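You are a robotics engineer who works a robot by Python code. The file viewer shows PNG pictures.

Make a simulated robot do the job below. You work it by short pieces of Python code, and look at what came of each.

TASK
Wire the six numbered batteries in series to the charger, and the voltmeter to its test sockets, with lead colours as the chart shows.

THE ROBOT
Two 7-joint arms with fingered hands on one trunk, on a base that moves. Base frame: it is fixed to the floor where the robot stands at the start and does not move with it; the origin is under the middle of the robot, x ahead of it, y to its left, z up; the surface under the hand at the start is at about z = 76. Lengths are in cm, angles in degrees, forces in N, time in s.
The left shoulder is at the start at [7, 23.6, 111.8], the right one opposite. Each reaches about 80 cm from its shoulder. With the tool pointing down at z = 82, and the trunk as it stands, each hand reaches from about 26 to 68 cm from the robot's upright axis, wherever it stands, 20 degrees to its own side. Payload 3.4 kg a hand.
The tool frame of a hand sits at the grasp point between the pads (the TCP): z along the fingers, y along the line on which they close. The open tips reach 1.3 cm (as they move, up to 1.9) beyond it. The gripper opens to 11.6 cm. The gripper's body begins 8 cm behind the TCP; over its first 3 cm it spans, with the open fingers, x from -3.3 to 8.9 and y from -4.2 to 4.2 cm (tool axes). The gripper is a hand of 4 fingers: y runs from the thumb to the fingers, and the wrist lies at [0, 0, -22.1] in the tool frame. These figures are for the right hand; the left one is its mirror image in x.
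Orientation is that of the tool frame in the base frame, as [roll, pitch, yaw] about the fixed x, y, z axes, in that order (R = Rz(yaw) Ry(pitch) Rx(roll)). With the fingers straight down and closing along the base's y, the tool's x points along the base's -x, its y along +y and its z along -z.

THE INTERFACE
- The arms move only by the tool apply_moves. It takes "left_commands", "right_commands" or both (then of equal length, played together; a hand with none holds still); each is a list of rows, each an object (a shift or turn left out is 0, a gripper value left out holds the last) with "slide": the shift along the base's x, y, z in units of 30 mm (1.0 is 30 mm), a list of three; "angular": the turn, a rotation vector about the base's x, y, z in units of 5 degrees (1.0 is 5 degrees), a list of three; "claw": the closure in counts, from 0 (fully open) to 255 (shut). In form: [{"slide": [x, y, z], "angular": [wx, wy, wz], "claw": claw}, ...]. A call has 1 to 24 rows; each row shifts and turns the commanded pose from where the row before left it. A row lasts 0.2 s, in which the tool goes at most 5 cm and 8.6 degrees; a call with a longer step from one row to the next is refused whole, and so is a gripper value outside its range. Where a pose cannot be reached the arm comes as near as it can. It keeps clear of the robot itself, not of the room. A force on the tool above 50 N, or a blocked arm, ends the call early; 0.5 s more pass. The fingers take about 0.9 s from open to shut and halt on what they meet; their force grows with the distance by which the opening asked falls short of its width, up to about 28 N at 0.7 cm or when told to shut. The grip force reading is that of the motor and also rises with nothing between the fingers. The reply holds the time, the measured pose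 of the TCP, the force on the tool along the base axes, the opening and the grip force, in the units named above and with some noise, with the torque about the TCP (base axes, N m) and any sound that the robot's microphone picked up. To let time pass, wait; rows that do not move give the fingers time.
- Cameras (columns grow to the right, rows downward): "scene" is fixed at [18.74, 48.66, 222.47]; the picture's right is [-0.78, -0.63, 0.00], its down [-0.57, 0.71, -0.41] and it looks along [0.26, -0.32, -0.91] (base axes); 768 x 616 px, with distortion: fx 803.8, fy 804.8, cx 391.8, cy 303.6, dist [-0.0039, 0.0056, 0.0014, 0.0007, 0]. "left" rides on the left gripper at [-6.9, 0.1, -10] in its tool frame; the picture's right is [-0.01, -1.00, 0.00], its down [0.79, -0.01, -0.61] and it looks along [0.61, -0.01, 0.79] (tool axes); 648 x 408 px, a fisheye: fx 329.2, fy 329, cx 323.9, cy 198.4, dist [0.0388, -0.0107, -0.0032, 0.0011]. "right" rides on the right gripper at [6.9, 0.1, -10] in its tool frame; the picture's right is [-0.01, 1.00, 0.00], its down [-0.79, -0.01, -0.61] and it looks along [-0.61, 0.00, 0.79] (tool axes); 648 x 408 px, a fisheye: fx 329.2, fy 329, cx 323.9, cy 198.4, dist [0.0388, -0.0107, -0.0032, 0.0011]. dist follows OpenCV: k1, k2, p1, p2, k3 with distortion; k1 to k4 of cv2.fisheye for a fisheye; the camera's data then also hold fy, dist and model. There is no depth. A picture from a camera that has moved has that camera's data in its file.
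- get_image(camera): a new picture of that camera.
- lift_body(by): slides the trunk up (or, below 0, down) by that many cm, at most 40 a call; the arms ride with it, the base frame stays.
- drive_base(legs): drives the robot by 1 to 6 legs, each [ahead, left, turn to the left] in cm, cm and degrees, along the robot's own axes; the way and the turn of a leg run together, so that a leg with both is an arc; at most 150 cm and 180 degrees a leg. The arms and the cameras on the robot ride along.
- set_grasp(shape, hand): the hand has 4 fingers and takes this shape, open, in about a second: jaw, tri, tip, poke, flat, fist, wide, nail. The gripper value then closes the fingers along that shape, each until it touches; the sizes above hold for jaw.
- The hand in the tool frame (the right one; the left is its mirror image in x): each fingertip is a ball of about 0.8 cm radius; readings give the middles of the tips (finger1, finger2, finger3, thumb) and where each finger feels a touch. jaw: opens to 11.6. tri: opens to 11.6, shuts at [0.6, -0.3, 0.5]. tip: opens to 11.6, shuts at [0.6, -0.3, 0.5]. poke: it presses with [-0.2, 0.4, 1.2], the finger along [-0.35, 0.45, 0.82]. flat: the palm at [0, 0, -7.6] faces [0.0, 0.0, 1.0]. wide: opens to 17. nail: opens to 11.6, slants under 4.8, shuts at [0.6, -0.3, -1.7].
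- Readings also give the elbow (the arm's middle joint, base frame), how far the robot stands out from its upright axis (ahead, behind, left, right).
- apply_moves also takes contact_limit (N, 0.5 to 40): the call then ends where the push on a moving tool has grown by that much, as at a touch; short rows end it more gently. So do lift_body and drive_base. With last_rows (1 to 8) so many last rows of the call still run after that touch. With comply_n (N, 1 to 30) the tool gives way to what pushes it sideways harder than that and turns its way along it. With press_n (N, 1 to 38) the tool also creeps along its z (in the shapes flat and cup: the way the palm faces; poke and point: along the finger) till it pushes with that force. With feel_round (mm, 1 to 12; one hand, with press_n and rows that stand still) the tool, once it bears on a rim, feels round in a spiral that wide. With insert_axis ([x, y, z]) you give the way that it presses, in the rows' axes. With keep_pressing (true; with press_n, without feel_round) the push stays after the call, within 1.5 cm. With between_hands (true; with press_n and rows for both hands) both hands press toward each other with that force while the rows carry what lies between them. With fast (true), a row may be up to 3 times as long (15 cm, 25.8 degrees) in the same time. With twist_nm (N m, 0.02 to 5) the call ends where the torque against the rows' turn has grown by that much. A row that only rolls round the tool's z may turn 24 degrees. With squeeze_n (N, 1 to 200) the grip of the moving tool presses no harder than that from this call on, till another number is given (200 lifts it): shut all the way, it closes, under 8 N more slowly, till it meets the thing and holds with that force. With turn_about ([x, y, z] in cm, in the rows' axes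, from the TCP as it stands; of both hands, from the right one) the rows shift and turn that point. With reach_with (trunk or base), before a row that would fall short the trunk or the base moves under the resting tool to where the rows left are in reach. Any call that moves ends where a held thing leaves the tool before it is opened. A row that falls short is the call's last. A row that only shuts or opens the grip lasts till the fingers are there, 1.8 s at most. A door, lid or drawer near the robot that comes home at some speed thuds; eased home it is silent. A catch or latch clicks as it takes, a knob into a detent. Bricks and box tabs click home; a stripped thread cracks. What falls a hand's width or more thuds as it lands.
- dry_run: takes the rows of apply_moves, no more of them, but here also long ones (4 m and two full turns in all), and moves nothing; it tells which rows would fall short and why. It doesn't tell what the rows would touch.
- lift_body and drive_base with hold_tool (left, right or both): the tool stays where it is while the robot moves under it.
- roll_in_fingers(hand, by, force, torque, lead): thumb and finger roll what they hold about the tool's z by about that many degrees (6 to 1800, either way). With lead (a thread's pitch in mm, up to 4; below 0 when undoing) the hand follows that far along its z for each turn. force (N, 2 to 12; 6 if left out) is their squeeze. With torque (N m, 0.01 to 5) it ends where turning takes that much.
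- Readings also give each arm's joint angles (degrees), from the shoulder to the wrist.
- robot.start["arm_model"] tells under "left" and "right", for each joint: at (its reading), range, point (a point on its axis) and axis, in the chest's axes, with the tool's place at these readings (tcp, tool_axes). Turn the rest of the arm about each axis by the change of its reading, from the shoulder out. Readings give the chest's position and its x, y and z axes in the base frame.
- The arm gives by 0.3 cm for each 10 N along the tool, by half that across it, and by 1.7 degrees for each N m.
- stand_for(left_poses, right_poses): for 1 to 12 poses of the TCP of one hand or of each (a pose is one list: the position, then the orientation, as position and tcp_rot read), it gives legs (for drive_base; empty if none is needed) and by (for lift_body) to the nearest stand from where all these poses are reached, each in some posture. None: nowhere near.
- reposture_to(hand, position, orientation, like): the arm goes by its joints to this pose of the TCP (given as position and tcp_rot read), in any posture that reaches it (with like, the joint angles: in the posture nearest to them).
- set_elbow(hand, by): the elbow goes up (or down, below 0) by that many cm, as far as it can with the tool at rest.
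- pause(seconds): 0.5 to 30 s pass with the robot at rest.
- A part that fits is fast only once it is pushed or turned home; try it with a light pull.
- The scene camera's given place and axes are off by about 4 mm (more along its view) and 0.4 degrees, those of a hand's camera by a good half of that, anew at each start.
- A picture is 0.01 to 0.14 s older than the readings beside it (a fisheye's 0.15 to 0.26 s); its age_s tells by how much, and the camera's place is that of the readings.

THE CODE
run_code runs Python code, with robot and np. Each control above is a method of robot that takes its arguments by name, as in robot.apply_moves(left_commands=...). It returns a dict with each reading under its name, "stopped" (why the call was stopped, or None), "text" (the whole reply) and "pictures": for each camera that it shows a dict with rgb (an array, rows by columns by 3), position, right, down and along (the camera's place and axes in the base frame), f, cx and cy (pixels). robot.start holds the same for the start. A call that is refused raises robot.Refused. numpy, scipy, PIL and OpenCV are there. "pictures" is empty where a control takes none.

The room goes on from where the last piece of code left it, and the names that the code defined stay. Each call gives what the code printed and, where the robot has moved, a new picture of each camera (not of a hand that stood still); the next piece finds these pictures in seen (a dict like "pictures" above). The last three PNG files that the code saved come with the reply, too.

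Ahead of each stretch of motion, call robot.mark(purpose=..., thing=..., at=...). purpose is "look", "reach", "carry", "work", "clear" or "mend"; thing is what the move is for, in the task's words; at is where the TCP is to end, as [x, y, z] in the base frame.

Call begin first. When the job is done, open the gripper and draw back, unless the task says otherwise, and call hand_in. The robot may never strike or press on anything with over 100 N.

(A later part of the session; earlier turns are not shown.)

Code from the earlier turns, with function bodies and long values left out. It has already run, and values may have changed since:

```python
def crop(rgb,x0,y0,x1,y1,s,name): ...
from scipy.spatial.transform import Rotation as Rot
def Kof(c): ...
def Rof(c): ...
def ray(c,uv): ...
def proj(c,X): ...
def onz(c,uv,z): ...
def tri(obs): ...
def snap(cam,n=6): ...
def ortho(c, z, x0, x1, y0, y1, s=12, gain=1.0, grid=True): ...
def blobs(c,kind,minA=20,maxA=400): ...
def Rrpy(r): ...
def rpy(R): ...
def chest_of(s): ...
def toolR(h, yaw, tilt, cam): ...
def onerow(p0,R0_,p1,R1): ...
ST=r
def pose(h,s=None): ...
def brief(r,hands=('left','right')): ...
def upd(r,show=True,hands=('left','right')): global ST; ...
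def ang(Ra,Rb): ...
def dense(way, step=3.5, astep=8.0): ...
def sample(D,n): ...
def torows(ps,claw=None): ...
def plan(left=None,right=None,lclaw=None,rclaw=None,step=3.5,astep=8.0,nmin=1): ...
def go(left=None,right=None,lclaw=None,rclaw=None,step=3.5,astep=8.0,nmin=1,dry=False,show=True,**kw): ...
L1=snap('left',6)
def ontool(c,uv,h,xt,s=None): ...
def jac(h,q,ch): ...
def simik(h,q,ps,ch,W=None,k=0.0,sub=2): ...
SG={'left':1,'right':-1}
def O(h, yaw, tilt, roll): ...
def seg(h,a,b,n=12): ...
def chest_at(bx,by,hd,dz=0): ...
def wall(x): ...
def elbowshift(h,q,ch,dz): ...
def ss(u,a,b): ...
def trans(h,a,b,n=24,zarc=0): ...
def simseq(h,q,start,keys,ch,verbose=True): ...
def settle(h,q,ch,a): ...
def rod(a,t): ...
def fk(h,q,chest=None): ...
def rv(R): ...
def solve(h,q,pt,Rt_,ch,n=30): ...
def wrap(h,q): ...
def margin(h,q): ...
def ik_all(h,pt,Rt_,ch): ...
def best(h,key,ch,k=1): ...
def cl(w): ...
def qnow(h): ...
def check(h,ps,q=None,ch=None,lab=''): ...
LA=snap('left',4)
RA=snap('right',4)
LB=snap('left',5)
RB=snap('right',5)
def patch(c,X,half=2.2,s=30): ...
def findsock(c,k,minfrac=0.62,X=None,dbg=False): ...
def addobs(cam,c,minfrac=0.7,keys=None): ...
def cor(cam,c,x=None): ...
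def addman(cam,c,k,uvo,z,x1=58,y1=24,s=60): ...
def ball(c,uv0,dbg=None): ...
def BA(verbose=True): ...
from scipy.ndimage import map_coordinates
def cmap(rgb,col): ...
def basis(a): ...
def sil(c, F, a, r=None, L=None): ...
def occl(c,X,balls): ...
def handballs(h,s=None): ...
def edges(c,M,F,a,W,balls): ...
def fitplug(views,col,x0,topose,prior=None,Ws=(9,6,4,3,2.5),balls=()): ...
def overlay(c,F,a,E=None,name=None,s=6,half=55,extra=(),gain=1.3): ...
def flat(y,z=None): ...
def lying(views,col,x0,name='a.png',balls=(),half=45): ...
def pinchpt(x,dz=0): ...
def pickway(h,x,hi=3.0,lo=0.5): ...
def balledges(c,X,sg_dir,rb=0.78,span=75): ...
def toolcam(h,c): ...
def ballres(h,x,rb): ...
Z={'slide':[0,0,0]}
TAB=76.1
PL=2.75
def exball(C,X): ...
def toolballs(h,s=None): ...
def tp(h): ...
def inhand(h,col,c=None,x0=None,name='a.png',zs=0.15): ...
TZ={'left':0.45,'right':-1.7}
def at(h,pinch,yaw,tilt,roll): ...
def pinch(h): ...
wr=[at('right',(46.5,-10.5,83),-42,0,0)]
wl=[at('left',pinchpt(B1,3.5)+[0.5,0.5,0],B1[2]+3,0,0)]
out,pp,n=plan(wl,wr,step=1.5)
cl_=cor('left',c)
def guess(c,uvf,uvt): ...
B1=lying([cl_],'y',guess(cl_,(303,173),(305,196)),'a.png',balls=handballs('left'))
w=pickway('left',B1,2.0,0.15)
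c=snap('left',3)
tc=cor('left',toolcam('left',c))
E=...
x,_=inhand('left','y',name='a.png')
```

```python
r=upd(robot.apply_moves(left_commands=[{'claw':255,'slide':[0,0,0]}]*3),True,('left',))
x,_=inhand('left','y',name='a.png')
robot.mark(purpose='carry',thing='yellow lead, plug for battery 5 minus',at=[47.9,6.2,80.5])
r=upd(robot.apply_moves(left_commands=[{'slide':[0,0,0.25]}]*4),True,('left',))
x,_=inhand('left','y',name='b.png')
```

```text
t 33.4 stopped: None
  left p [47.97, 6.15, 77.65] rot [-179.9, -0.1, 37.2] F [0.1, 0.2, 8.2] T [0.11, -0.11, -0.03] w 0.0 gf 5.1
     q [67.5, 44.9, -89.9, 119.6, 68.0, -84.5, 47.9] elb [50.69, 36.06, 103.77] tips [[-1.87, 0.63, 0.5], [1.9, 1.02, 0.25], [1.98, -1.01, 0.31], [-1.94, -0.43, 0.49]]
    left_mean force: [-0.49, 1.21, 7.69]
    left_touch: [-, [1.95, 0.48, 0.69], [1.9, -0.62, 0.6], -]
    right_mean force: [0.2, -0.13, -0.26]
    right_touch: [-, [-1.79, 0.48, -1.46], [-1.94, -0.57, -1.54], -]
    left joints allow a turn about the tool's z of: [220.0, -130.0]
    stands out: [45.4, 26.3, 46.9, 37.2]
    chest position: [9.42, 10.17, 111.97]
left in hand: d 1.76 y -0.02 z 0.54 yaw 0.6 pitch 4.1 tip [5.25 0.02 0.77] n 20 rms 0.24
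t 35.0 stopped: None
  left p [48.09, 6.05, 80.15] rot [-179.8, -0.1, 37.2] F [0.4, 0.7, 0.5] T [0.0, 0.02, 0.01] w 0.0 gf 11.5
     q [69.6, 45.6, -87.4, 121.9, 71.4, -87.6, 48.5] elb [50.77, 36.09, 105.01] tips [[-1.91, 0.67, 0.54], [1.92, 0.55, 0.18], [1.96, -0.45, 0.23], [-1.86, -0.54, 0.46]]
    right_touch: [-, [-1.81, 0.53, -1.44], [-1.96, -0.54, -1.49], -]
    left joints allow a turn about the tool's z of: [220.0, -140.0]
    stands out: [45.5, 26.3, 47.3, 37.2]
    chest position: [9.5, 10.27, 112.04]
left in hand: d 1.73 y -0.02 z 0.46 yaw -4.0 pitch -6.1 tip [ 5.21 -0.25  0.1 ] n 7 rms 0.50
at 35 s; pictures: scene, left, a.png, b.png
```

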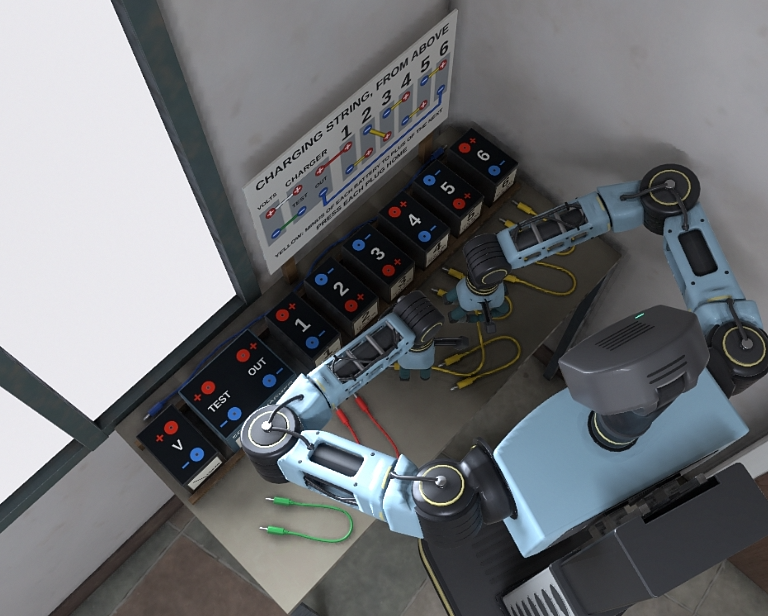

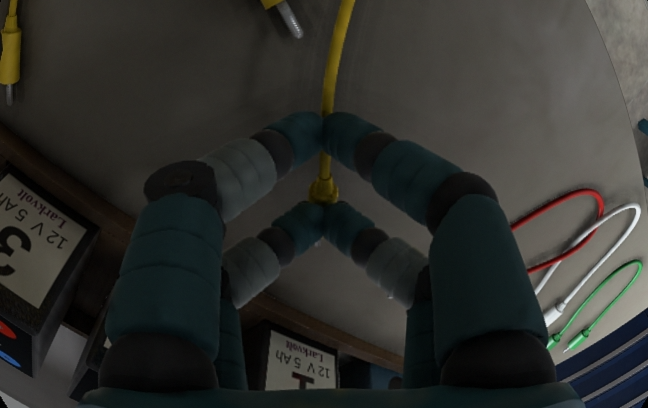

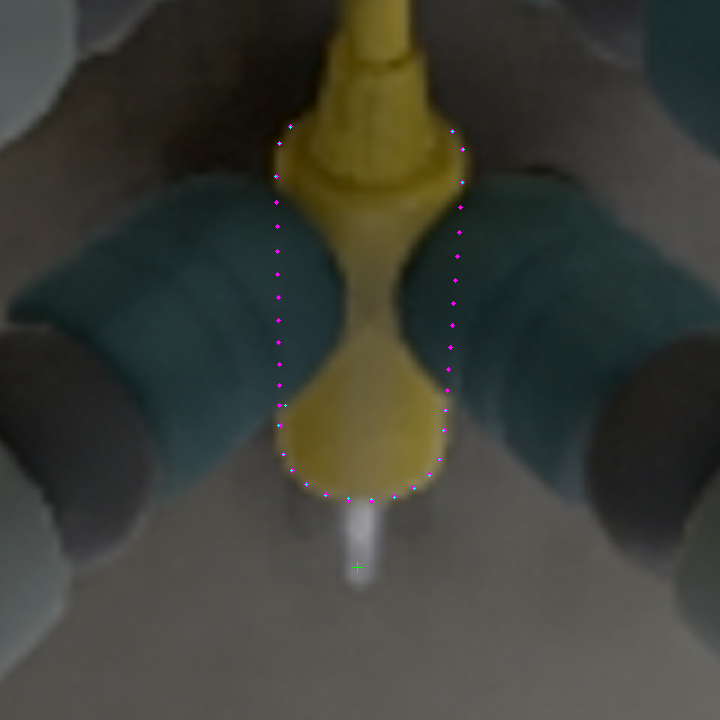

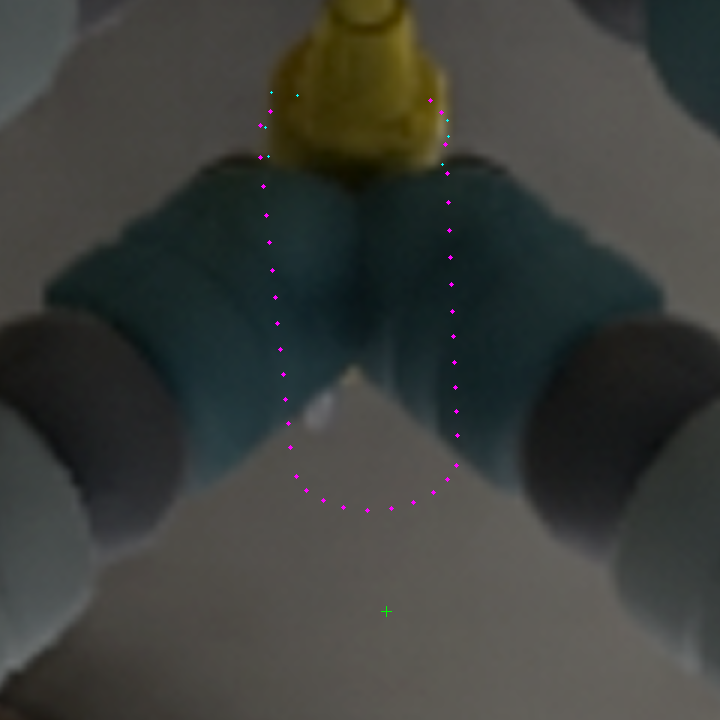

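```python
def pin_of(h,p,R): return p+R@np.array([1.9*SG[h],0,TZ[h]])
def poly(way,u):
    way=np.array(way,float); d=np.r_[0,np.cumsum(np.linalg.norm(np.diff(way,axis=0),axis=1)+1e-9)]; d/=d[-1]
    us=np.clip(u+np.linspace(-1,1,9)*min(0.12,u,1-u),0,1)
    return np.array([np.interp(us,d,way[:,k]).mean() for k in range(3)])
def jpath(h,key,via=(),q0=None,start=None,ch=None,n=24,top=6,verbose=True,hold=(0,1)):
    # turning taken from a straight line in joint space, pinch point along a given way
    ch=ch or chest_of(ST); q0=qnow(h) if q0 is None else q0; p0,R0_=start or pose(h)
    pt,Rt_=at(h,key[:3],*key[3:]); S=ik_all(h,pt,Rt_,ch); cand=[]
    for q in S:
        E=fk(h,q,ch)[2][3]; pen=max(0,20-margin(h,q))*4+max(0,13-(E[1]-wall(E[0])))*15+max(0,88-E[2])*8
        cand.append((np.linalg.norm(q-q0)+pen,q))
    cand.sort(key=lambda x:x[0]); pick=[]
    for c_,q in cand:
        if all(np.abs(q-x).max()>18 for x in pick): pick.append(q)
        if len(pick)>=top: break
    res=[]; way=[pin_of(h,p0,R0_)]+[np.array(v,float) for v in via]+[np.array(key[:3],float)]
    f0=fk(h,q0,ch); off=p0-f0[0]
    for q1 in pick:
        ps=[(p0,R0_)]
        for u in np.linspace(0,1,n+1)[1:]:
            v=np.clip((u-hold[0])/(hold[1]-hold[0]),0,1)
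            R=fk(h,q0+(q1-q0)*v,ch)[1]; R=Rot.from_rotvec(rv(R0_@f0[1].T)*(1-v)).as_matrix()@R
            if v>=1: R=Rt_
            ps.append((poly(way,u)-R@np.array([1.9*SG[h],0,TZ[h]]),R))
        o=simik(h,q0,[(p-off,R) for p,R in ps],ch,sub=1); E=np.array([x[1] for x in o]); Q=np.array([q0]+[x[0] for x in o])
        wl_=min(E[:,1]-wall(E[:,0])); mg=min(margin(h,x) for x in Q[2:]); err=max(x[2]+x[3]/3 for x in o); turn=sum(ang(a[1],b[1]) for a,b in zip(ps[:-1],ps[1:]))
        tiltmax=max(np.degrees(np.arccos(-R[2,2])) for p,R in ps)
        cost=turn*0.3+np.abs(np.diff(Q,axis=0)).sum()*0.1+max(0,15-mg)*3+max(0,15-margin(h,Q[-1]))*4+max(0,12-wl_)*15+max(0,87-E[:,2].min())*8+err*100+max(0,tiltmax-92)*3
        res.append((cost,ps,Q[-1],'q %s elb %s zmin %.0f wall %.1f margin %.0f err %.1f turn %.0f tiltmax %.0f dq %.0f'%(Q[-1].round().astype(int),E[-1].round(),E[:,2].min(),wl_,mg,err,turn,tiltmax,np.abs(np.diff(Q,axis=0)).max())))
    res.sort(key=lambda x:x[0])
    if verbose:
        for r_ in res[:verbose]: print(h,'%.0f'%r_[0],r_[3])
    return res[0][1][1:],res[0][2]
wr,qr=jpath('right',(55,-12,100,-10,90,180),via=[(49,-8,94)],verbose=5)
wl,ql=jpath('left',(50,10,92,-45,90,180),via=[(50,14,88)],verbose=5)
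```

```text
right 206 q [ 133   -2 -144  127   11  -84 -116] elb [ 26. -21. 129.] zmin 113 wall 11.1 margin 2 err 0.0 turn 214 tiltmax 90 dq 13
right 221 q [ 136   -8 -147  127   14  -83 -110] elb [ 26. -18. 130.] zmin 113 wall 11.0 margin 0 err 0.0 turn 215 tiltmax 90 dq 13
right 263 q [ 31  25 -58 127 -32 -63 151] elb [ 15. -29.  91.] zmin 91 wall 2.1 margin 10 err 0.0 turn 160 tiltmax 90 dq 9
right 288 q [ 51  33 -75 127 -27 -72 167] elb [ 18. -34.  97.] zmin 97 wall 3.9 margin 5 err 0.0 turn 162 tiltmax 90 dq 8
right 372 q [ -1  -7 -33 127 151  41 -74] elb [  9. -10.  85.] zmin 85 wall 3.8 margin 0 err 0.0 turn 193 tiltmax 113 dq 10
Traceback (most recent call last):
  File "code35", line 37, in <module>
    wl,ql=jpath('left',(50,10,92,-45,90,180),via=[(50,14,88)],verbose=5)
          ~~~~~^^^^^^^^^^^^^^^^^^^^^^^^^^^^^^^^^^^^^^^^^^^^^^^^^^^^^^^^^
  File "code35", line 35, in jpath
    return res[0][1][1:],res[0][2]
           ~~~^^^
IndexError: list index out of range
at 35 s; pictures: none, as the robot has not moved
```

```python
robot.mark(purpose='mend',thing='yellow lead, slipped plug',at=[47,18,88])
r=upd(robot.apply_moves(left_commands=[{'slide':[0,0,-0.3]},{'slide':[0,0,-0.3]},{'claw':cl(3.0)}]),False)
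wl=[at('left',pinch('left')+[0,1,4],30,0,0),at('left',(47,19,88),-20,0,0)]
wr=[at('right',(48,-6,92),-30,0,0),at('right',(52,-3,100),-15,0,0)]
out,pp,n=plan(wl,wr,step=2.2)
for h in pp: check(h,pp[h])
print([round(float(np.linalg.norm(a[0][:2]-b[0][:2])),1) for a,b in zip(pp['left'],pp['right'])])
robot.mark(purpose='carry',thing='yellow lead for batteries 5 and 6',at=wr[-1][0].round(1).tolist())
r=go(wl,wr,step=2.2)
S=snap('scene',4); crop((255*(S['rgb']/255.)**0.7).astype(np.uint8),350,220,570,420,5,'a.png')
```

```text
left q [ 90  78 -94 142  87 -88 -20] elb [ 44.  49. 112.] elb zmin 105 wall(elb,wrist) 81.6 50.5 wrist zmin 101 margin 2 err 2.4 dq 11
 right q [104   6 -90  85 104 -92 -21] elb [ 30. -25. 119.] elb zmin 113 wall(elb,wrist) 11.1 35.0 wrist zmin 103 margin 23 err 0.0 dq 5
[15.7, 15.3, 15.0, 15.7, 16.5, 17.5, 18.7, 20.0, 21.3, 22.7]
t 38.8 stopped: None
  left p [45.73, 17.11, 87.26] rot [179.6, 0.1, -9.7] F [-0.2, -0.8, -0.6] T [0.03, -0.01, -0.01] w 3.02 gf 0.0
     q [75.0, 73.8, -81.0, 144.4, 83.2, -89.9, -4.7] elb [45.12, 47.65, 109.47] tips [[-1.89, 2.31, 0.5], [1.93, 2.27, 0.52], [1.83, -2.27, 0.5], [-1.83, -2.31, 0.52]]
  right p [49.3, -3.06, 96.19] rot [-179.7, -0.2, 161.7] F [-0.1, -0.3, -1.0] T [-0.03, -0.02, 0.02] w 0.01 gf 5.0
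     q [102.1, 8.4, -91.4, 88.9, 101.9, -90.8, -16.0] elb [29.44, -26.62, 117.81] tips [[1.92, 0.84, -1.67], [-1.87, 1.15, -1.88], [-1.94, -1.14, -1.79], [1.88, -0.5, -1.59]]
    left hand out of reach, approached as far as the arm can: row 8 (row 8: joint 4 at its end (1 is at the shoulder); short by 0.8 cm and 3.0 degrees)
    right_touch: [-, [-1.81, 0.51, -1.46], [-1.77, -0.59, -1.53], -]
    left joints allow a turn about the tool's z of: [160.0, -170.0]
    right joints allow a turn about the tool's z of: [210.0, -150.0]
    stands out: [46.1, 26.3, 55.3, 30.3]
    chest position: [9.63, 10.33, 112.03]
at 39 s; pictures: scene, right, left, a.png
```

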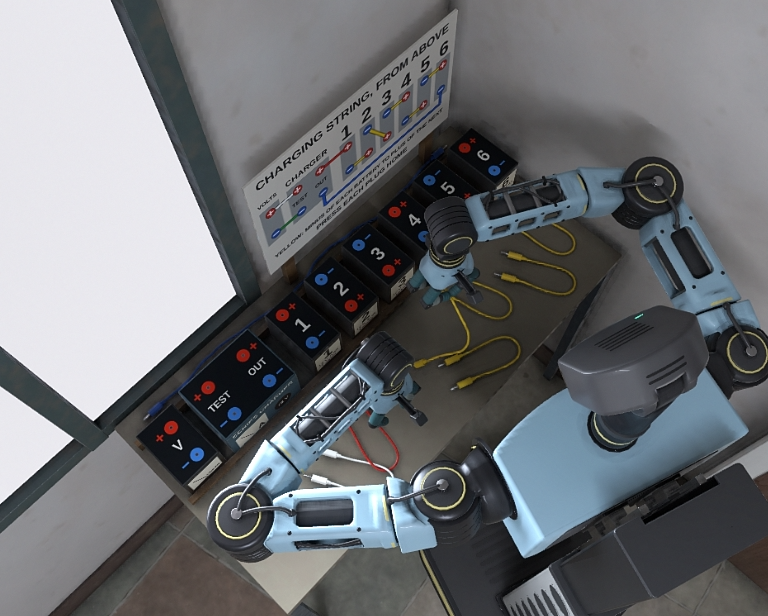

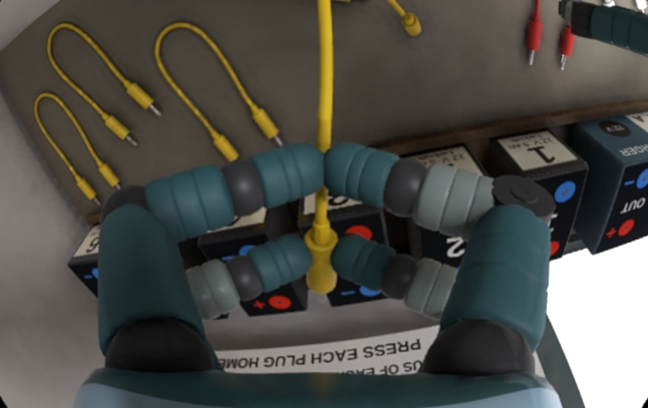

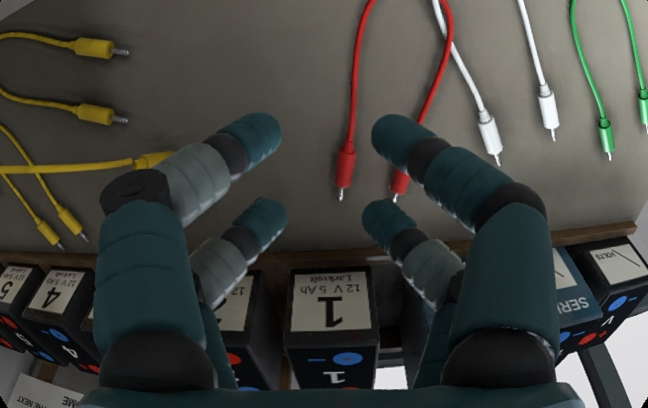

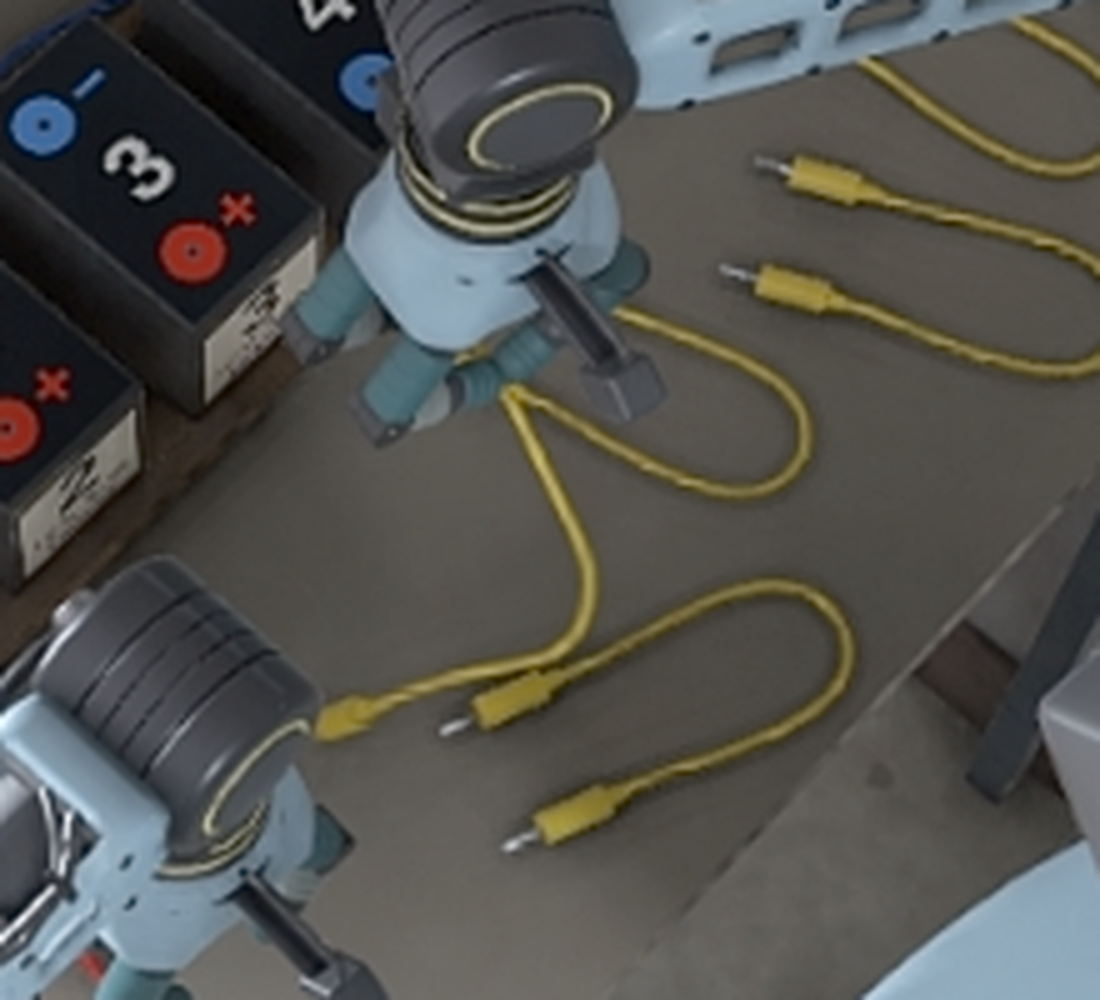

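```python
cs_=cor('scene',S); cl_=cor('left',snap('left',2)); cr_=cor('right',snap('right',2))
print(tri([(cs_,(418.5,363.2)),(cl_,(152,160)),(cr_,(411,22))]))
print(tri([(cs_,(440,354.5)),(cl_,(60,169))]))
for key in [(66,-24,97,-10,90,180),(66,-24,97,-25,90,180),(66,-24,97,5,90,180)]:
    print(key); wr,qr=jpath('right',key,via=[(56,-8,100)],verbose=3)
```

```text
(array([47.51,  5.11, 79.09]), [0.0988770621261666, 0.07353192915983331, 0.04815936844953083])
(array([44.19,  3.15, 84.87]), [0.1160690803996132, 0.11606908039960294])
(66, -24, 97, -10, 90, 180)
right 199 q [ 114   15 -146   98  -12  -61 -121] elb [ 26. -30. 121.] zmin 118 wall 12.8 margin 0 err 0.0 turn 195 tiltmax 90 dq 8
right 232 q [ 42  28 -52  98 -24 -38 159] elb [ 18. -31.  94.] zmin 94 wall 4.5 margin 13 err 0.0 turn 179 tiltmax 90 dq 10
right 233 q [ 31  18 -37  98 -19 -33 139] elb [ 17. -27.  91.] zmin 91 wall 3.7 margin 32 err 0.0 turn 177 tiltmax 90 dq 10
(66, -24, 97, -25, 90, 180)
right 178 q [ 114    6 -145   94   10  -72 -128] elb [ 29. -26. 121.] zmin 118 wall 16.6 margin 2 err 0.0 turn 185 tiltmax 90 dq 7
right 243 q [ 24  -3 -26  94 137  39 -46] elb [ 19. -17.  88.] zmin 88 wall 5.9 margin 11 err 0.0 turn 198 tiltmax 103 dq 8
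right 291 q [ 50  23 -63  94 -31 -60 169] elb [ 21. -30.  96.] zmin 96 wall 5.8 margin 3 err 0.0 turn 191 tiltmax 90 dq 10
(66, -24, 97, 5, 90, 180)
right 206 q [ 61  41 -76  95 150  22   9] elb [ 17. -37. 102.] zmin 100 wall 4.5 margin 14 err 0.0 turn 168 tiltmax 91 dq 8
right 223 q [ 41  32 -47  95   1 -17 137] elb [ 16. -33.  95.] zmin 95 wall 4.0 margin 32 err 0.0 turn 170 tiltmax 90 dq 9
right 227 q [ 37  29 -42  95  10 -18 124] elb [ 16. -31.  93.] zmin 93 wall 3.5 margin 32 err 0.0 turn 167 tiltmax 90 dq 9
at 42 s; pictures: none, as the robot has not moved
```

```python
for key in [(66,-3,97,0,90,180),(66,-3,97,12,90,180)]:
    print(key); wr,qr=jpath('right',key,via=[(58,0,103)],verbose=4)
```

```text
(66, -3, 97, 0, 90, 180)
right 153 q [ 37   4 -59  96 147  45 -29] elb [ 22. -21.  91.] zmin 91 wall 10.1 margin 17 err 0.0 turn 184 tiltmax 103 dq 9
right 168 q [ 22  -8 -44  96 147  35 -52] elb [ 19. -14.  88.] zmin 87 wall 11.1 margin 15 err 0.0 turn 192 tiltmax 110 dq 9
right 181 q [ 121  -17 -144   96    8  -67 -116] elb [ 31. -15. 123.] zmin 118 wall 17.1 margin 2 err 0.0 turn 201 tiltmax 90 dq 9
right 195 q [ 123  -20 -146   96   10  -67 -113] elb [ 31. -14. 124.] zmin 118 wall 17.3 margin 1 err 0.0 turn 200 tiltmax 90 dq 7
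(66, -3, 97, 12, 90, 180)
right 142 q [ 32   5 -50  97 -13 -29 128] elb [ 20. -21.  90.] zmin 90 wall 9.1 margin 28 err 0.0 turn 162 tiltmax 90 dq 9
right 170 q [ 63  18 -83  97 155  40  -1] elb [ 25. -29. 100.] zmin 98 wall 10.1 margin 9 err 0.0 turn 169 tiltmax 96 dq 10
right 193 q [  83   17 -105   97  156   47   21] elb [ 28. -30. 108.] zmin 102 wall 8.3 margin 8 err 0.0 turn 164 tiltmax 91 dq 13
right 199 q [ 47  14 -66  97 158  34 -23] elb [ 23. -26.  94.] zmin 93 wall 11.3 margin 6 err 0.0 turn 177 tiltmax 103 dq 9
at 42 s; pictures: none, as the robot has not moved
```

```python
def moved(B):
    ch=chest_at(*B); return ch,fk('right',qnow('right'),ch)[:2]
for B in [(9,17,-25,0),(12,18,-28,0),(6,18,-20,0)]:
    ch,st=moved(B); print(B,st[0])
    w1,q1=jpath('right',(66,-3,97,8,90,180),via=[(60,4,103)],ch=ch,start=st,verbose=2)
    s1=w1[-1]
    for k in [(70.5,-5,87.2,8,90,180),(69.6,-15,87.2,0,90,180),(68.8,-25,87.2,-8,90,180),(68,-36,87.2,-15,90,180)]:
        q1=check('right',sample(dense([s1,at('right',k[:3],*k[3:])]),6),q1,ch); s1=at('right',k[:3],*k[3:])
```

```text
(9, 17, -25, 0) [48.73  3.46 96.4 ]
right 99 q [ 28   6 -40  97  -3 -27 115] elb [ 18. -15.  89.] zmin 89 wall 14.2 margin 29 err 0.0 turn 164 tiltmax 90 dq 11
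right 99 q [ 34  12 -48  97 -11 -28 132] elb [ 19. -18.  90.] zmin 90 wall 14.9 margin 31 err 0.0 turn 165 tiltmax 90 dq 9
 right q [ 30   0 -38  71  -7  -5 115] elb [ 20. -12.  89.] elb zmin 89 wall(elb,wrist) 27.5 36.6 wrist zmin 89 margin 23 err 0.0 dq 5
 right q [ 29   6 -31  72  -6  -6 116] elb [ 19. -15.  89.] elb zmin 89 wall(elb,wrist) 26.6 29.3 wrist zmin 89 margin 24 err 0.0 dq 1
 right q [ 31  11 -25  68  -5  -4 117] elb [ 18. -18.  90.] elb zmin 89 wall(elb,wrist) 24.1 22.1 wrist zmin 89 margin 30 err 0.0 dq 1
 right q [ 38  16 -23  55  -3   2 119] elb [ 20. -21.  93.] elb zmin 90 wall(elb,wrist) 20.8 13.6 wrist zmin 89 margin 35 err 0.0 dq 3
(12, 18, -28, 0) [50.97  2.4  96.4 ]
right 98 q [ 27   9 -43 102  -2 -28 116] elb [ 19. -15.  88.] zmin 88 wall 14.3 margin 31 err 0.0 turn 162 tiltmax 90 dq 10
right 98 q [ 33  15 -50 102 -10 -29 133] elb [ 19. -18.  90.] zmin 90 wall 14.9 margin 31 err 0.0 turn 163 tiltmax 90 dq 9
 right q [ 28   3 -41  77  -6  -7 116] elb [ 20. -13.  89.] elb zmin 88 wall(elb,wrist) 27.2 36.6 wrist zmin 89 margin 26 err 0.0 dq 5
 right q [ 27   9 -35  77  -5  -6 117] elb [ 19. -16.  89.] elb zmin 88 wall(elb,wrist) 26.4 29.3 wrist zmin 89 margin 27 err 0.0 dq 1
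 right q [ 29  13 -29  73  -4  -4 119] elb [ 18. -18.  90.] elb zmin 89 wall(elb,wrist) 24.0 22.1 wrist zmin 89 margin 33 err 0.0 dq 1
 right q [ 37  18 -27  59  -1   2 121] elb [ 20. -21.  92.] elb zmin 90 wall(elb,wrist) 20.9 13.6 wrist zmin 89 margin 37 err 0.0 dq 3
(6, 18, -20, 0) [46.76  7.98 96.4 ]
right 101 q [ 29   8 -35  95  -1 -26 113] elb [ 18. -14.  89.] zmin 89 wall 14.8 margin 31 err 0.0 turn 167 tiltmax 90 dq 12
right 118 q [ 73  30 -92  95 153  39  15] elb [ 23. -25. 104.] zmin 101 wall 14.9 margin 11 err 0.0 turn 169 tiltmax 91 dq 10
 right q [ 32   3 -34  68  -4  -4 113] elb [ 20. -12.  90.] elb zmin 89 wall(elb,wrist) 28.0 36.6 wrist zmin 89 margin 26 err 0.0 dq 6
 right q [ 31   9 -27  69  -3  -4 114] elb [ 19. -15.  90.] elb zmin 90 wall(elb,wrist) 27.0 29.3 wrist zmin 89 margin 27 err 0.0 dq 1
 right q [ 33  13 -22  64  -3  -2 115] elb [ 19. -17.  91.] elb zmin 90 wall(elb,wrist) 24.6 22.1 wrist zmin 89 margin 33 err 0.0 dq 1
 right q [ 41  19 -21  49   0   5 118] elb [ 20. -21.  94.] elb zmin 91 wall(elb,wrist) 21.4 13.6 wrist zmin 89 margin 37 err 0.0 dq 3
at 42 s; pictures: none, as the robot has not moved
```

```python
def legto(bx,by,hd):
    x,y,t=ST['robot x, y, heading']; dt=hd-t; m=np.radians(t+dt/2); d=np.array([bx-x,by-y]); k=np.sinc(np.radians(dt)/2/np.pi)
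    return [float((d[0]*np.cos(m)+d[1]*np.sin(m))/k),float((-d[0]*np.sin(m)+d[1]*np.cos(m))/k),float(dt)]
robot.mark(purpose='carry',thing='yellow lead, plug for battery 3 minus',at=[67.7,-2.8,98.9])
r=upd(robot.drive_base(legs=[legto(12,18,-28)]),False); print(r['robot x, y, heading'],r['stopped'])
wr,qr=jpath('right',(66,-3,97,8,90,180),via=[(60,3,103)],verbose=2)
out,pp,n=plan(right=wr); check('right',pp['right']); d=go(right=wr,dry=True)
print(pose('left')[0], min(np.linalg.norm((p-R[:,2]*22)-(pose('left')[0]+[0,0,22])) for p,R in wr))
```

```text
[11.8, 18.03, -28.0] None
right 98 q [ 26   9 -42 103  -3 -28 116] elb [ 18. -15.  89.] zmin 89 wall 13.9 margin 31 err 0.0 turn 162 tiltmax 90 dq 11
right 99 q [ 33  15 -50 103 -10 -29 132] elb [ 19. -18.  90.] zmin 90 wall 14.6 margin 31 err 0.0 turn 163 tiltmax 90 dq 9
 right q [ 26   9 -43 103  -3 -28 116] elb [ 18. -15.  89.] elb zmin 89 wall(elb,wrist) 13.9 35.0 wrist zmin 99 margin 29 err 0.0 dq 11
21 rows; every row is in reach
right fingertips at the last pose, as now bent (base frame): [[66.2, -3.6, 100.7], [66.1, -4.0, 96.9], [65.8, -1.8, 96.9], [66.0, -2.3, 100.7]]
[48.79 22.6  87.22] 23.359826446953395
at 44 s; pictures: scene, right, left
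```

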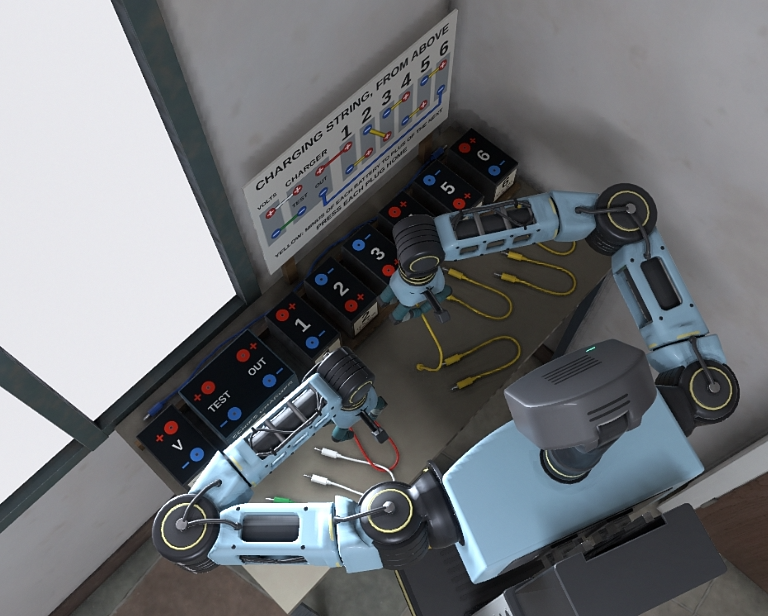

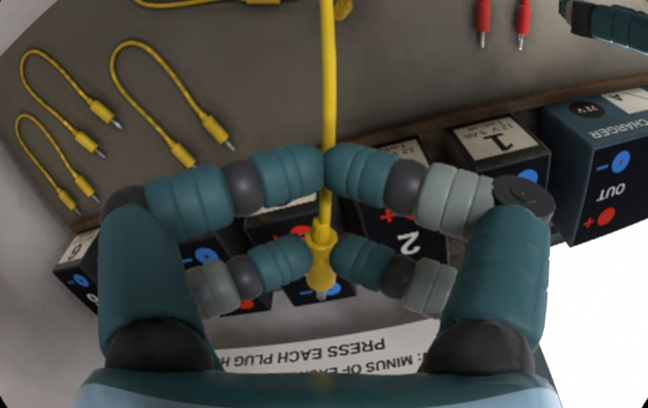

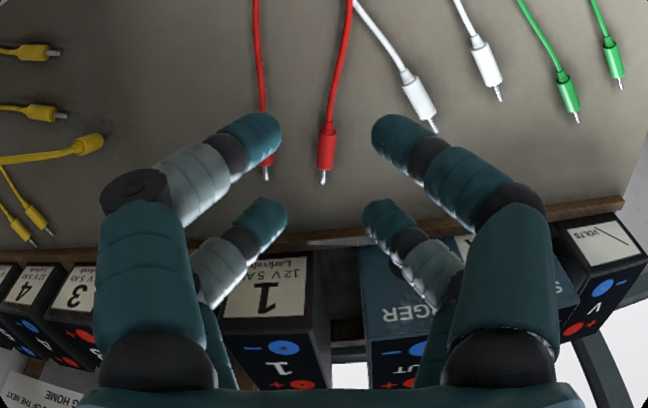

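```python
def safe(h,ps,q=None,ch=None,wallmin=10.5):
    ch=ch or chest_of(ST); q=qnow(h) if q is None else q
    off=ps[0][0]-fk(h,q,ch)[0]; o=simik(h,q,[(p-off,R) for p,R in ps],ch,sub=1); E=np.array([x[1] for x in o])
    check(h,ps,q,ch)
    return max(x[2]+x[3]/3 for x in o)<0.3 and min(E[:,1]-wall(E[:,0]))>wallmin and E[:,2].min()>84
def run(left=None,right=None,wallmin=10.5,**kw):
    out,pp,n=plan(left,right,step=kw.get('step',3.5),astep=kw.get('astep',8.0))
    ok=all([safe(h,pp[h],wallmin=wallmin) for h in pp])
    m=min(n,24); d=robot.dry_run(**{h+'_commands':torows(sample(dense(pp[h]),m)) for h in pp})
    if not ok or 'every row is in reach' not in d['text']: raise RuntimeError('path refused by my checks: '+d['text'])
    return go(left,right,**kw)
wr,qr=jpath('right',(64,-3,106,8,90,180),via=[(54,3,108),(59,2,111)],verbose=2,hold=(0.1,1))
robot.mark(purpose='carry',thing='yellow lead, plug for battery 3 minus',at=wr[-1][0].round(1).tolist())
r=run(right=wr,step=2.5,astep=7.5)
S=snap('scene',4); crop((255*(S['rgb']/255.)**0.7).astype(np.uint8),300,140,520,340,5,'a.png')
```

```text
right 97 q [ 57  27 -64 113  -3 -43 151] elb [ 22. -25.  99.] zmin 99 wall 13.7 margin 21 err 0.0 turn 165 tiltmax 90 dq 10
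right 99 q [ 48  22 -55 113   0 -43 138] elb [ 22. -23.  96.] zmin 96 wall 12.8 margin 22 err 0.0 turn 162 tiltmax 90 dq 13
 right q [ 57  27 -64 113  -3 -43 151] elb [ 22. -25.  99.] elb zmin 99 wall(elb,wrist) 13.7 37.8 wrist zmin 108 margin 21 err 0.0 dq 10
t 49.2 stopped: None
  right p [65.79, -2.63, 107.63] rot [164.0, -89.8, 23.9] F [0.4, 0.2, -0.2] T [-0.02, -0.01, 0.03] w 0.01 gf 27.7
     q [55.0, 25.5, -62.0, 112.8, -2.3, -43.1, 148.7] elb [22.12, -24.86, 98.17] tips [[1.93, 0.73, -1.68], [-1.91, 0.5, -2.1], [-1.93, -0.51, -2.07], [1.88, -0.5, -1.59]]
    right joints allow a turn about the tool's z of: [80.0, -360.0]
    stands out: [57.9, 26.3, 55.2, 39.8]
    chest position: [12.21, 17.9, 112.07]
at 49 s; pictures: scene, right, a.png
```

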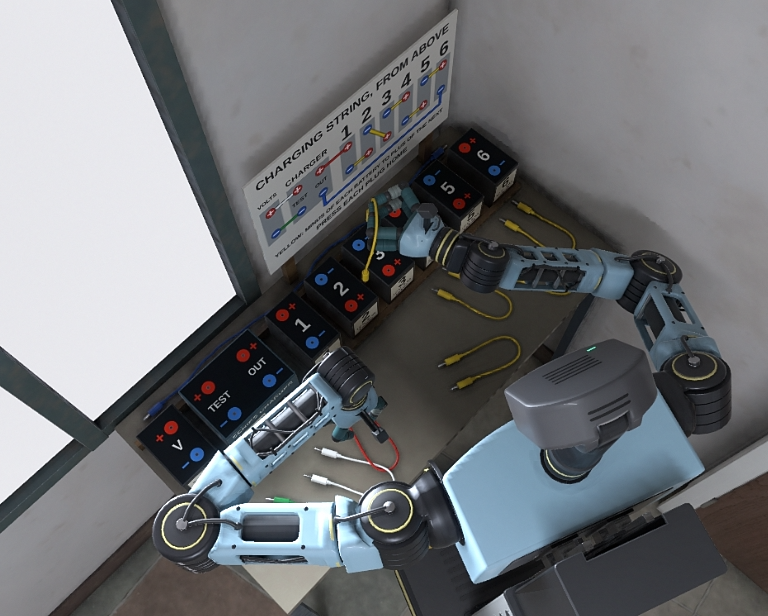

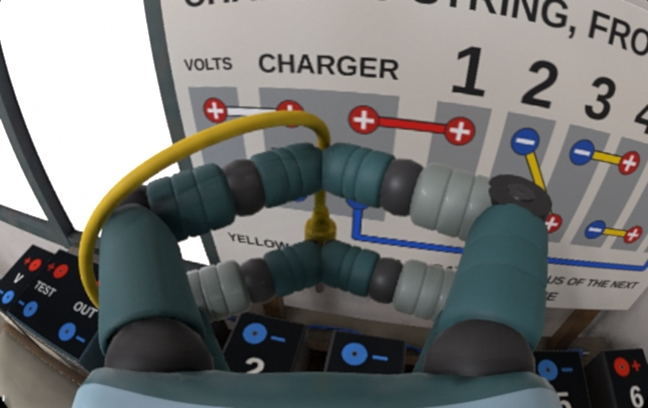

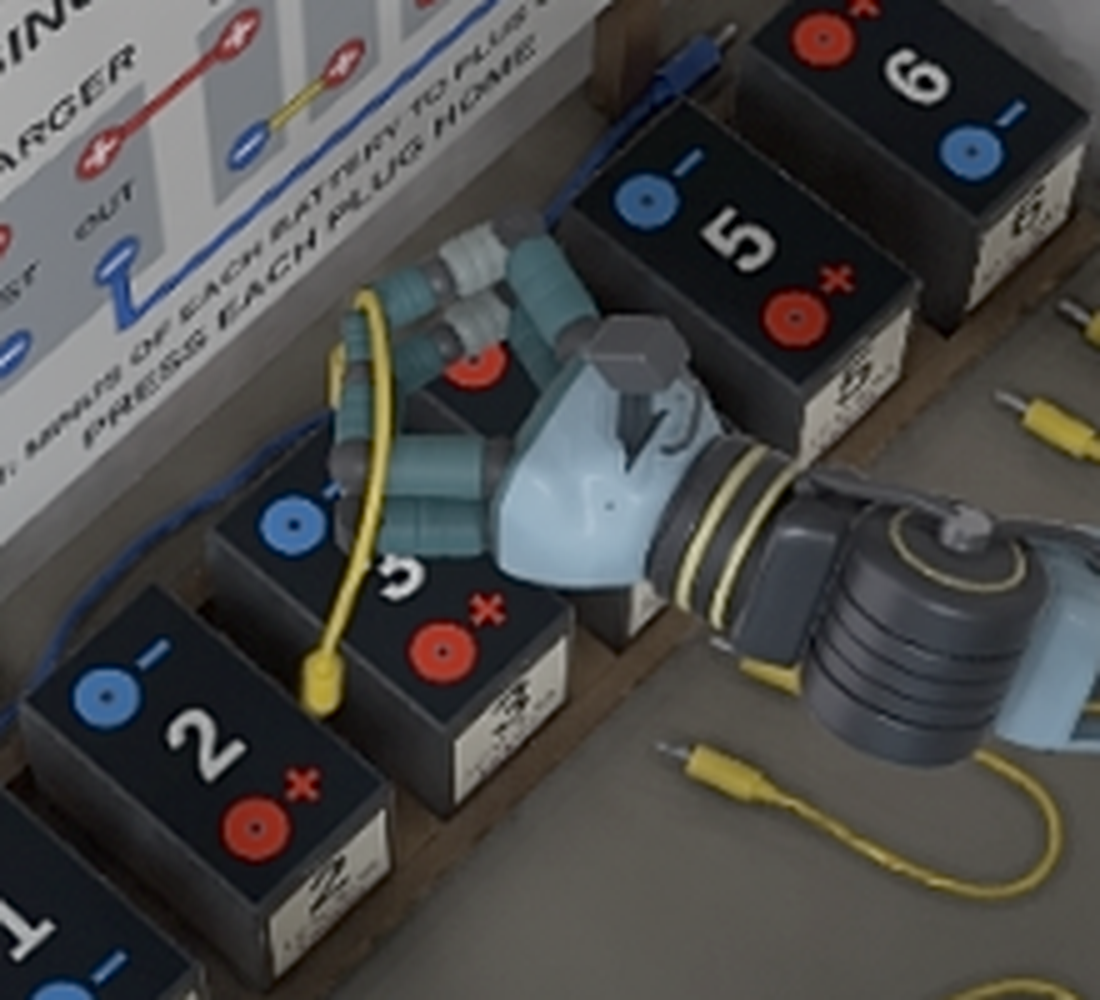

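```python
cs_=cor('scene',S)
for z in (92,96,100,104): print(onz(cs_,(364.3,277),z))
wl,ql=jpath('left',(57,2,96,-18,90,180),via=[(52,16,94)],verbose=4)
wr=[at('right',(67,-12,106),8,90,180)]
def bodypts(h,p,R):
    s=-SG[h]; P_=[([0,0,-22.1],5.8),([0,0,-16],4.5),([0,0,-10],4.8),([s*7.3,0,-10],1.8)]
    ky=6.2 if TZ[h]<0 else 5.0
    for x in (-1.9,1.9):
        for y in (-1,1): P_+=[([x,y*ky,-4.4],1.4),([x,y*1.5,TZ[h]],0.9)]
    return np.array([p+R@np.array(a,float) for a,b in P_]),np.array([b for a,b in P_])
def gap(pl,pr):
    A,ra=bodypts('left',*pl); B,rb=bodypts('right',*pr); return float((np.linalg.norm(A[:,None]-B[None],axis=2)-ra[:,None]-rb[None]).min())
def gaps(pp):
    n=len(next(iter(pp.values()))); L_=pp.get('left',[pose('left')]*n); R_=pp.get('right',[pose('right')]*n); return np.array([gap(a,b) for a,b in zip(L_,R_)])
out,pp,n=plan(wl,wr); print(gaps(pp).round(0)); [check(h,pp[h]) for h in pp]; print(min(bodypts('left',*x)[0][:,2].min() for x in pp['left']))
```

```text
[62.76  2.22 92.  ]
[61.4   3.64 96.  ]
[ 60.05   5.07 100.  ]
[ 58.7    6.49 104.  ]
left 226 q [ 116   -3 -136  128   31 -115 -120] elb [ 50.  21. 122.] zmin 110 wall 65.0 margin 0 err 0.3 turn 198 tiltmax 90 dq 6
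left 731 q [-28 -21 -39 128  93  33 -43] elb [15. 30. 89.] zmin 88 wall 71.7 margin 0 err 4.2 turn 205 tiltmax 114 dq 73
left 830 q [-28 -20 -39 128  93  33 -43] elb [15. 30. 89.] zmin 88 wall 71.8 margin 0 err 5.1 turn 208 tiltmax 118 dq 75
left 877 q [  51   27  -89  128  -41 -108  172] elb [51. 35. 96.] zmin 96 wall 70.2 margin 0 err 6.3 turn 191 tiltmax 90 dq 16
[16. 16. 16. 16. 16. 16. 16. 15. 15. 15. 15. 14. 14. 13. 12. 12. 12. 12. 11. 11. 11. 11. 10. 10.  9.  9.]
 left q [ 117   -3 -136  128   31 -114 -119] elb [ 50.  20. 122.] elb zmin 110 wall(elb,wrist) 64.9 52.3 wrist zmin 98 margin 0 err 0.2 dq 6
 right q [ 60  34 -61 103   9 -28 146] elb [ 20. -28. 101.] elb zmin 99 wall(elb,wrist) 14.0 29.3 wrist zmin 108 margin 23 err 0.0 dq 1
86.73813730017889
at 49 s; pictures: none, as the robot has not moved
```

```python
def ridge(c,col,X,lat,half=0.9):
    M=cmap(c['rgb'],col); t=np.linspace(-half,half,61); uv=proj(c,X+t[:,None]*lat); pr=map_coordinates(M,[uv[:,1],uv[:,0]],order=1); b=np.percentile(pr,15); w=np.clip(pr-(b+0.5*(pr.max()-b)),0,None)
    return (t*w).sum()/w.sum()
def follow(ca,cb,col,F,hd,steps=14):
    a=np.array([np.cos(np.radians(hd)),np.sin(np.radians(hd)),0]); X=np.array([F[0],F[1],TAB+0.6])-a*1.4; out=[]; s=1.4-PL
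    for i in range(steps):
        lat=np.array([-a[1],a[0],0])
        for it in range(3):
            d=[ridge(c,col,X,lat,1.3 if i<2 else 0.8) for c in (ca,cb)]; k=[((X-c['position'])@lat)/(X[2]-c['position'][2]) for c in (ca,cb)]
            dz=(d[1]-d[0])/(k[0]-k[1]); X=X+lat*(d[0]+k[0]*dz)+[0,0,dz]
        out.append((s,X.copy()))
        if i>=2: a=out[-2][1]-X; a[2]=0; a/=np.linalg.norm(a)
        X=X-a*1.0; s+=1
    print([(round(s,1),round(float(X[2]-TAB),2)) for s,X in out])
cR,cL,cL1,cLA,cRA=cor('right',RB),cor('left',LB),cor('left',L1),cor('left',LA),cor('right',RA)
follow(cR,cL,'y',[53.16,10.49],-17,9); follow(cR,cL,'r',[52.9,17.3],-12,9); follow(cR,cL,'r',[54.1,21.4],-15,9)
follow(cL1,cL,'y',[53.16,10.49],-17,12)
```

```text
code43:4: RuntimeWarning: invalid value encountered in scalar divide
  return (t*w).sum()/w.sum()
[(-1.4, 0.51), (-0.4, 0.47), (0.6, 0.34), (1.6, 0.28), (2.6, 0.13), (3.6, 0.05), (4.7, -0.05), (5.7, -0.08), (6.7, nan)]
[(-1.4, 0.58), (-0.4, 0.6), (0.6, 0.44), (1.6, 0.33), (2.6, 0.25), (3.6, 0.13), (4.7, 0.03), (5.7, nan), (6.7, nan)]
[(-1.4, 0.62), (-0.4, 0.69), (0.6, 0.52), (1.6, 0.43), (2.6, 0.34), (3.6, 0.26), (4.7, 0.26), (5.7, 0.14), (6.7, nan)]
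[(-1.4, 0.7), (-0.4, 0.67), (0.6, 0.52), (1.6, 0.44), (2.6, 0.28), (3.6, 0.24), (4.7, 0.12), (5.7, 0.11), (6.7, 0.07), (7.7, 0.09), (8.7, 0.08), (9.7, nan)]
at 49 s; pictures: none, as the robot has not moved
```

```python
for B in [(5,15,-12,0),(3,12,-15,0),(6,12,-18,0)]:
    ch=chest_at(*B); print(B)
    st=fk('left',qnow('left'),ch)[:2]
    try:
        w1,q1=jpath('left',(58,0,96,-25,90,180),via=[(50,14,94)],ch=ch,start=st,verbose=2); s1=w1[-1]
        for k in [(64,-3,96,-25,90,180),(70.5,-5,87.2,-25,90,180),(68.8,-25,87.2,-35,90,180)]:
            q1=check('left',sample(dense([s1,at('left',k[:3],*k[3:])]),6),q1,ch); s1=at('left',k[:3],*k[3:])
    except Exception as e: print(e)
    q1=qnow('right'); s1=fk('right',q1,ch)[:2]
    for k in [(67,-12,106,8,90,180),(69.6,-15,87.2,8,90,180),(68,-36,87.2,-15,90,180)]:
        q1=check('right',sample(dense([s1,at('right',k[:3],*k[3:])]),8),q1,ch); s1=at('right',k[:3],*k[3:])
```

```text
(5, 15, -12, 0)
left 191 q [ 113    0 -136  113    6  -87 -130] elb [ 42.  29. 121.] zmin 110 wall 73.0 margin 0 err 0.2 turn 213 tiltmax 90 dq 6
left 208 q [  2 -10 -37 113 135  36 -58] elb [18. 30. 85.] zmin 85 wall 71.6 margin 0 err 0.0 turn 179 tiltmax 101 dq 19
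 left q [ 110   -2 -137   97    5  -75 -131] elb [ 42.  28. 119.] elb zmin 119 wall(elb,wrist) 71.9 50.4 wrist zmin 98 margin 10 err 0.0 dq 3
 left q [  91  -10 -144   66   -2  -63 -125] elb [ 42.  25. 110.] elb zmin 110 wall(elb,wrist) 68.6 48.9 wrist zmin 89 margin 3 err 0.0 dq 6
 left q [  57  -22  -68   27  -64  -35 -160] elb [ 35.  20. 100.] elb zmin 99 wall(elb,wrist) 62.6 39.2 wrist zmin 89 margin 1 err 10.6 dq 46
 right q [ 55  44 -54 103   4 -32 150] elb [ 21. -30. 101.] elb zmin 98 wall(elb,wrist) 11.8 29.3 wrist zmin 108 margin 22 err 0.0 dq 3
 right q [ 29  24 -34  77 -32  -4 157] elb [ 19. -22.  91.] elb zmin 91 wall(elb,wrist) 12.1 26.5 wrist zmin 89 margin 14 err 0.0 dq 5
 right q [ 28  24 -12  65 -38  -3 155] elb [ 19. -23.  91.] elb zmin 91 wall(elb,wrist) 18.6 13.6 wrist zmin 89 margin 15 err 0.0 dq 3
(3, 12, -15, 0)
left 188 q [ 109   15 -135  118   -4  -86 -137] elb [ 42.  31. 119.] zmin 110 wall 75.0 margin 0 err 0.3 turn 211 tiltmax 90 dq 7
left 195 q [  5   2 -34 118 141  40 -53] elb [20. 31. 85.] zmin 85 wall 73.1 margin 1 err 0.0 turn 179 tiltmax 99 dq 25
 left q [ 107   12 -134  102   -3  -75 -136] elb [ 42.  30. 118.] elb zmin 118 wall(elb,wrist) 73.4 50.4 wrist zmin 98 margin 12 err 0.0 dq 3
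 left q [  90    3 -138   73  -11  -64 -128] elb [ 42.  25. 110.] elb zmin 110 wall(elb,wrist) 69.2 48.9 wrist zmin 89 margin 9 err 0.0 dq 6
 left q [  57  -23  -75   19  -62  -30 -152] elb [32. 15. 99.] elb zmin 99 wall(elb,wrist) 57.6 35.9 wrist zmin 88 margin 0 err 6.0 dq 33
 right q [ 59  32 -57  95   2 -32 149] elb [ 22. -30. 101.] elb zmin 98 wall(elb,wrist) 11.8 29.3 wrist zmin 108 margin 23 err 0.0 dq 3
 right q [ 35  14 -35  67 -35  -2 154] elb [ 19. -22.  91.] elb zmin 91 wall(elb,wrist) 12.2 26.5 wrist zmin 89 margin 16 err 0.0 dq 6
 right q [ 34  14 -11  58 -43  -2 151] elb [ 19. -23.  91.] elb zmin 91 wall(elb,wrist) 18.7 13.6 wrist zmin 89 margin 18 err 0.0 dq 4
(6, 12, -18, 0)
left 211 q [ -6  -4 -32 125 137  37 -60] elb [19. 29. 85.] zmin 84 wall 71.2 margin 1 err 0.0 turn 184 tiltmax 101 dq 49
left 241 q [-11 -11 -28 125 141  32 -71] elb [16. 27. 85.] zmin 85 wall 68.3 margin 0 err 0.0 turn 187 tiltmax 106 dq 49
 left q [  6  -7 -28 111 141  35 -60] elb [24. 26. 85.] elb zmin 85 wall(elb,wrist) 68.4 50.4 wrist zmin 98 margin 16 err 0.0 dq 2
 left q [ 12 -16 -15  84 124  13 -47] elb [25. 22. 87.] elb zmin 85 wall(elb,wrist) 64.4 48.9 wrist zmin 89 margin 7 err 0.0 dq 5
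 left q [  64  -23 -101   21  140   38   38] elb [ 36.  13. 101.] elb zmin 88 wall(elb,wrist) 56.3 33.1 wrist zmin 89 margin 0 err 1.1 dq 69
 right q [ 58  32 -58 100   1 -35 149] elb [ 22. -31. 100.] elb zmin 98 wall(elb,wrist) 11.1 29.3 wrist zmin 108 margin 23 err 0.0 dq 2
 right q [ 33  15 -39  73 -35  -5 156] elb [ 19. -23.  90.] elb zmin 90 wall(elb,wrist) 11.4 26.5 wrist zmin 89 margin 16 err 0.0 dq 5
 right q [ 31  16 -17  65 -42  -5 155] elb [ 19. -24.  91.] elb zmin 90 wall(elb,wrist) 17.5 13.6 wrist zmin 89 margin 16 err 0.0 dq 3
at 49 s; pictures: none, as the robot has not moved
```

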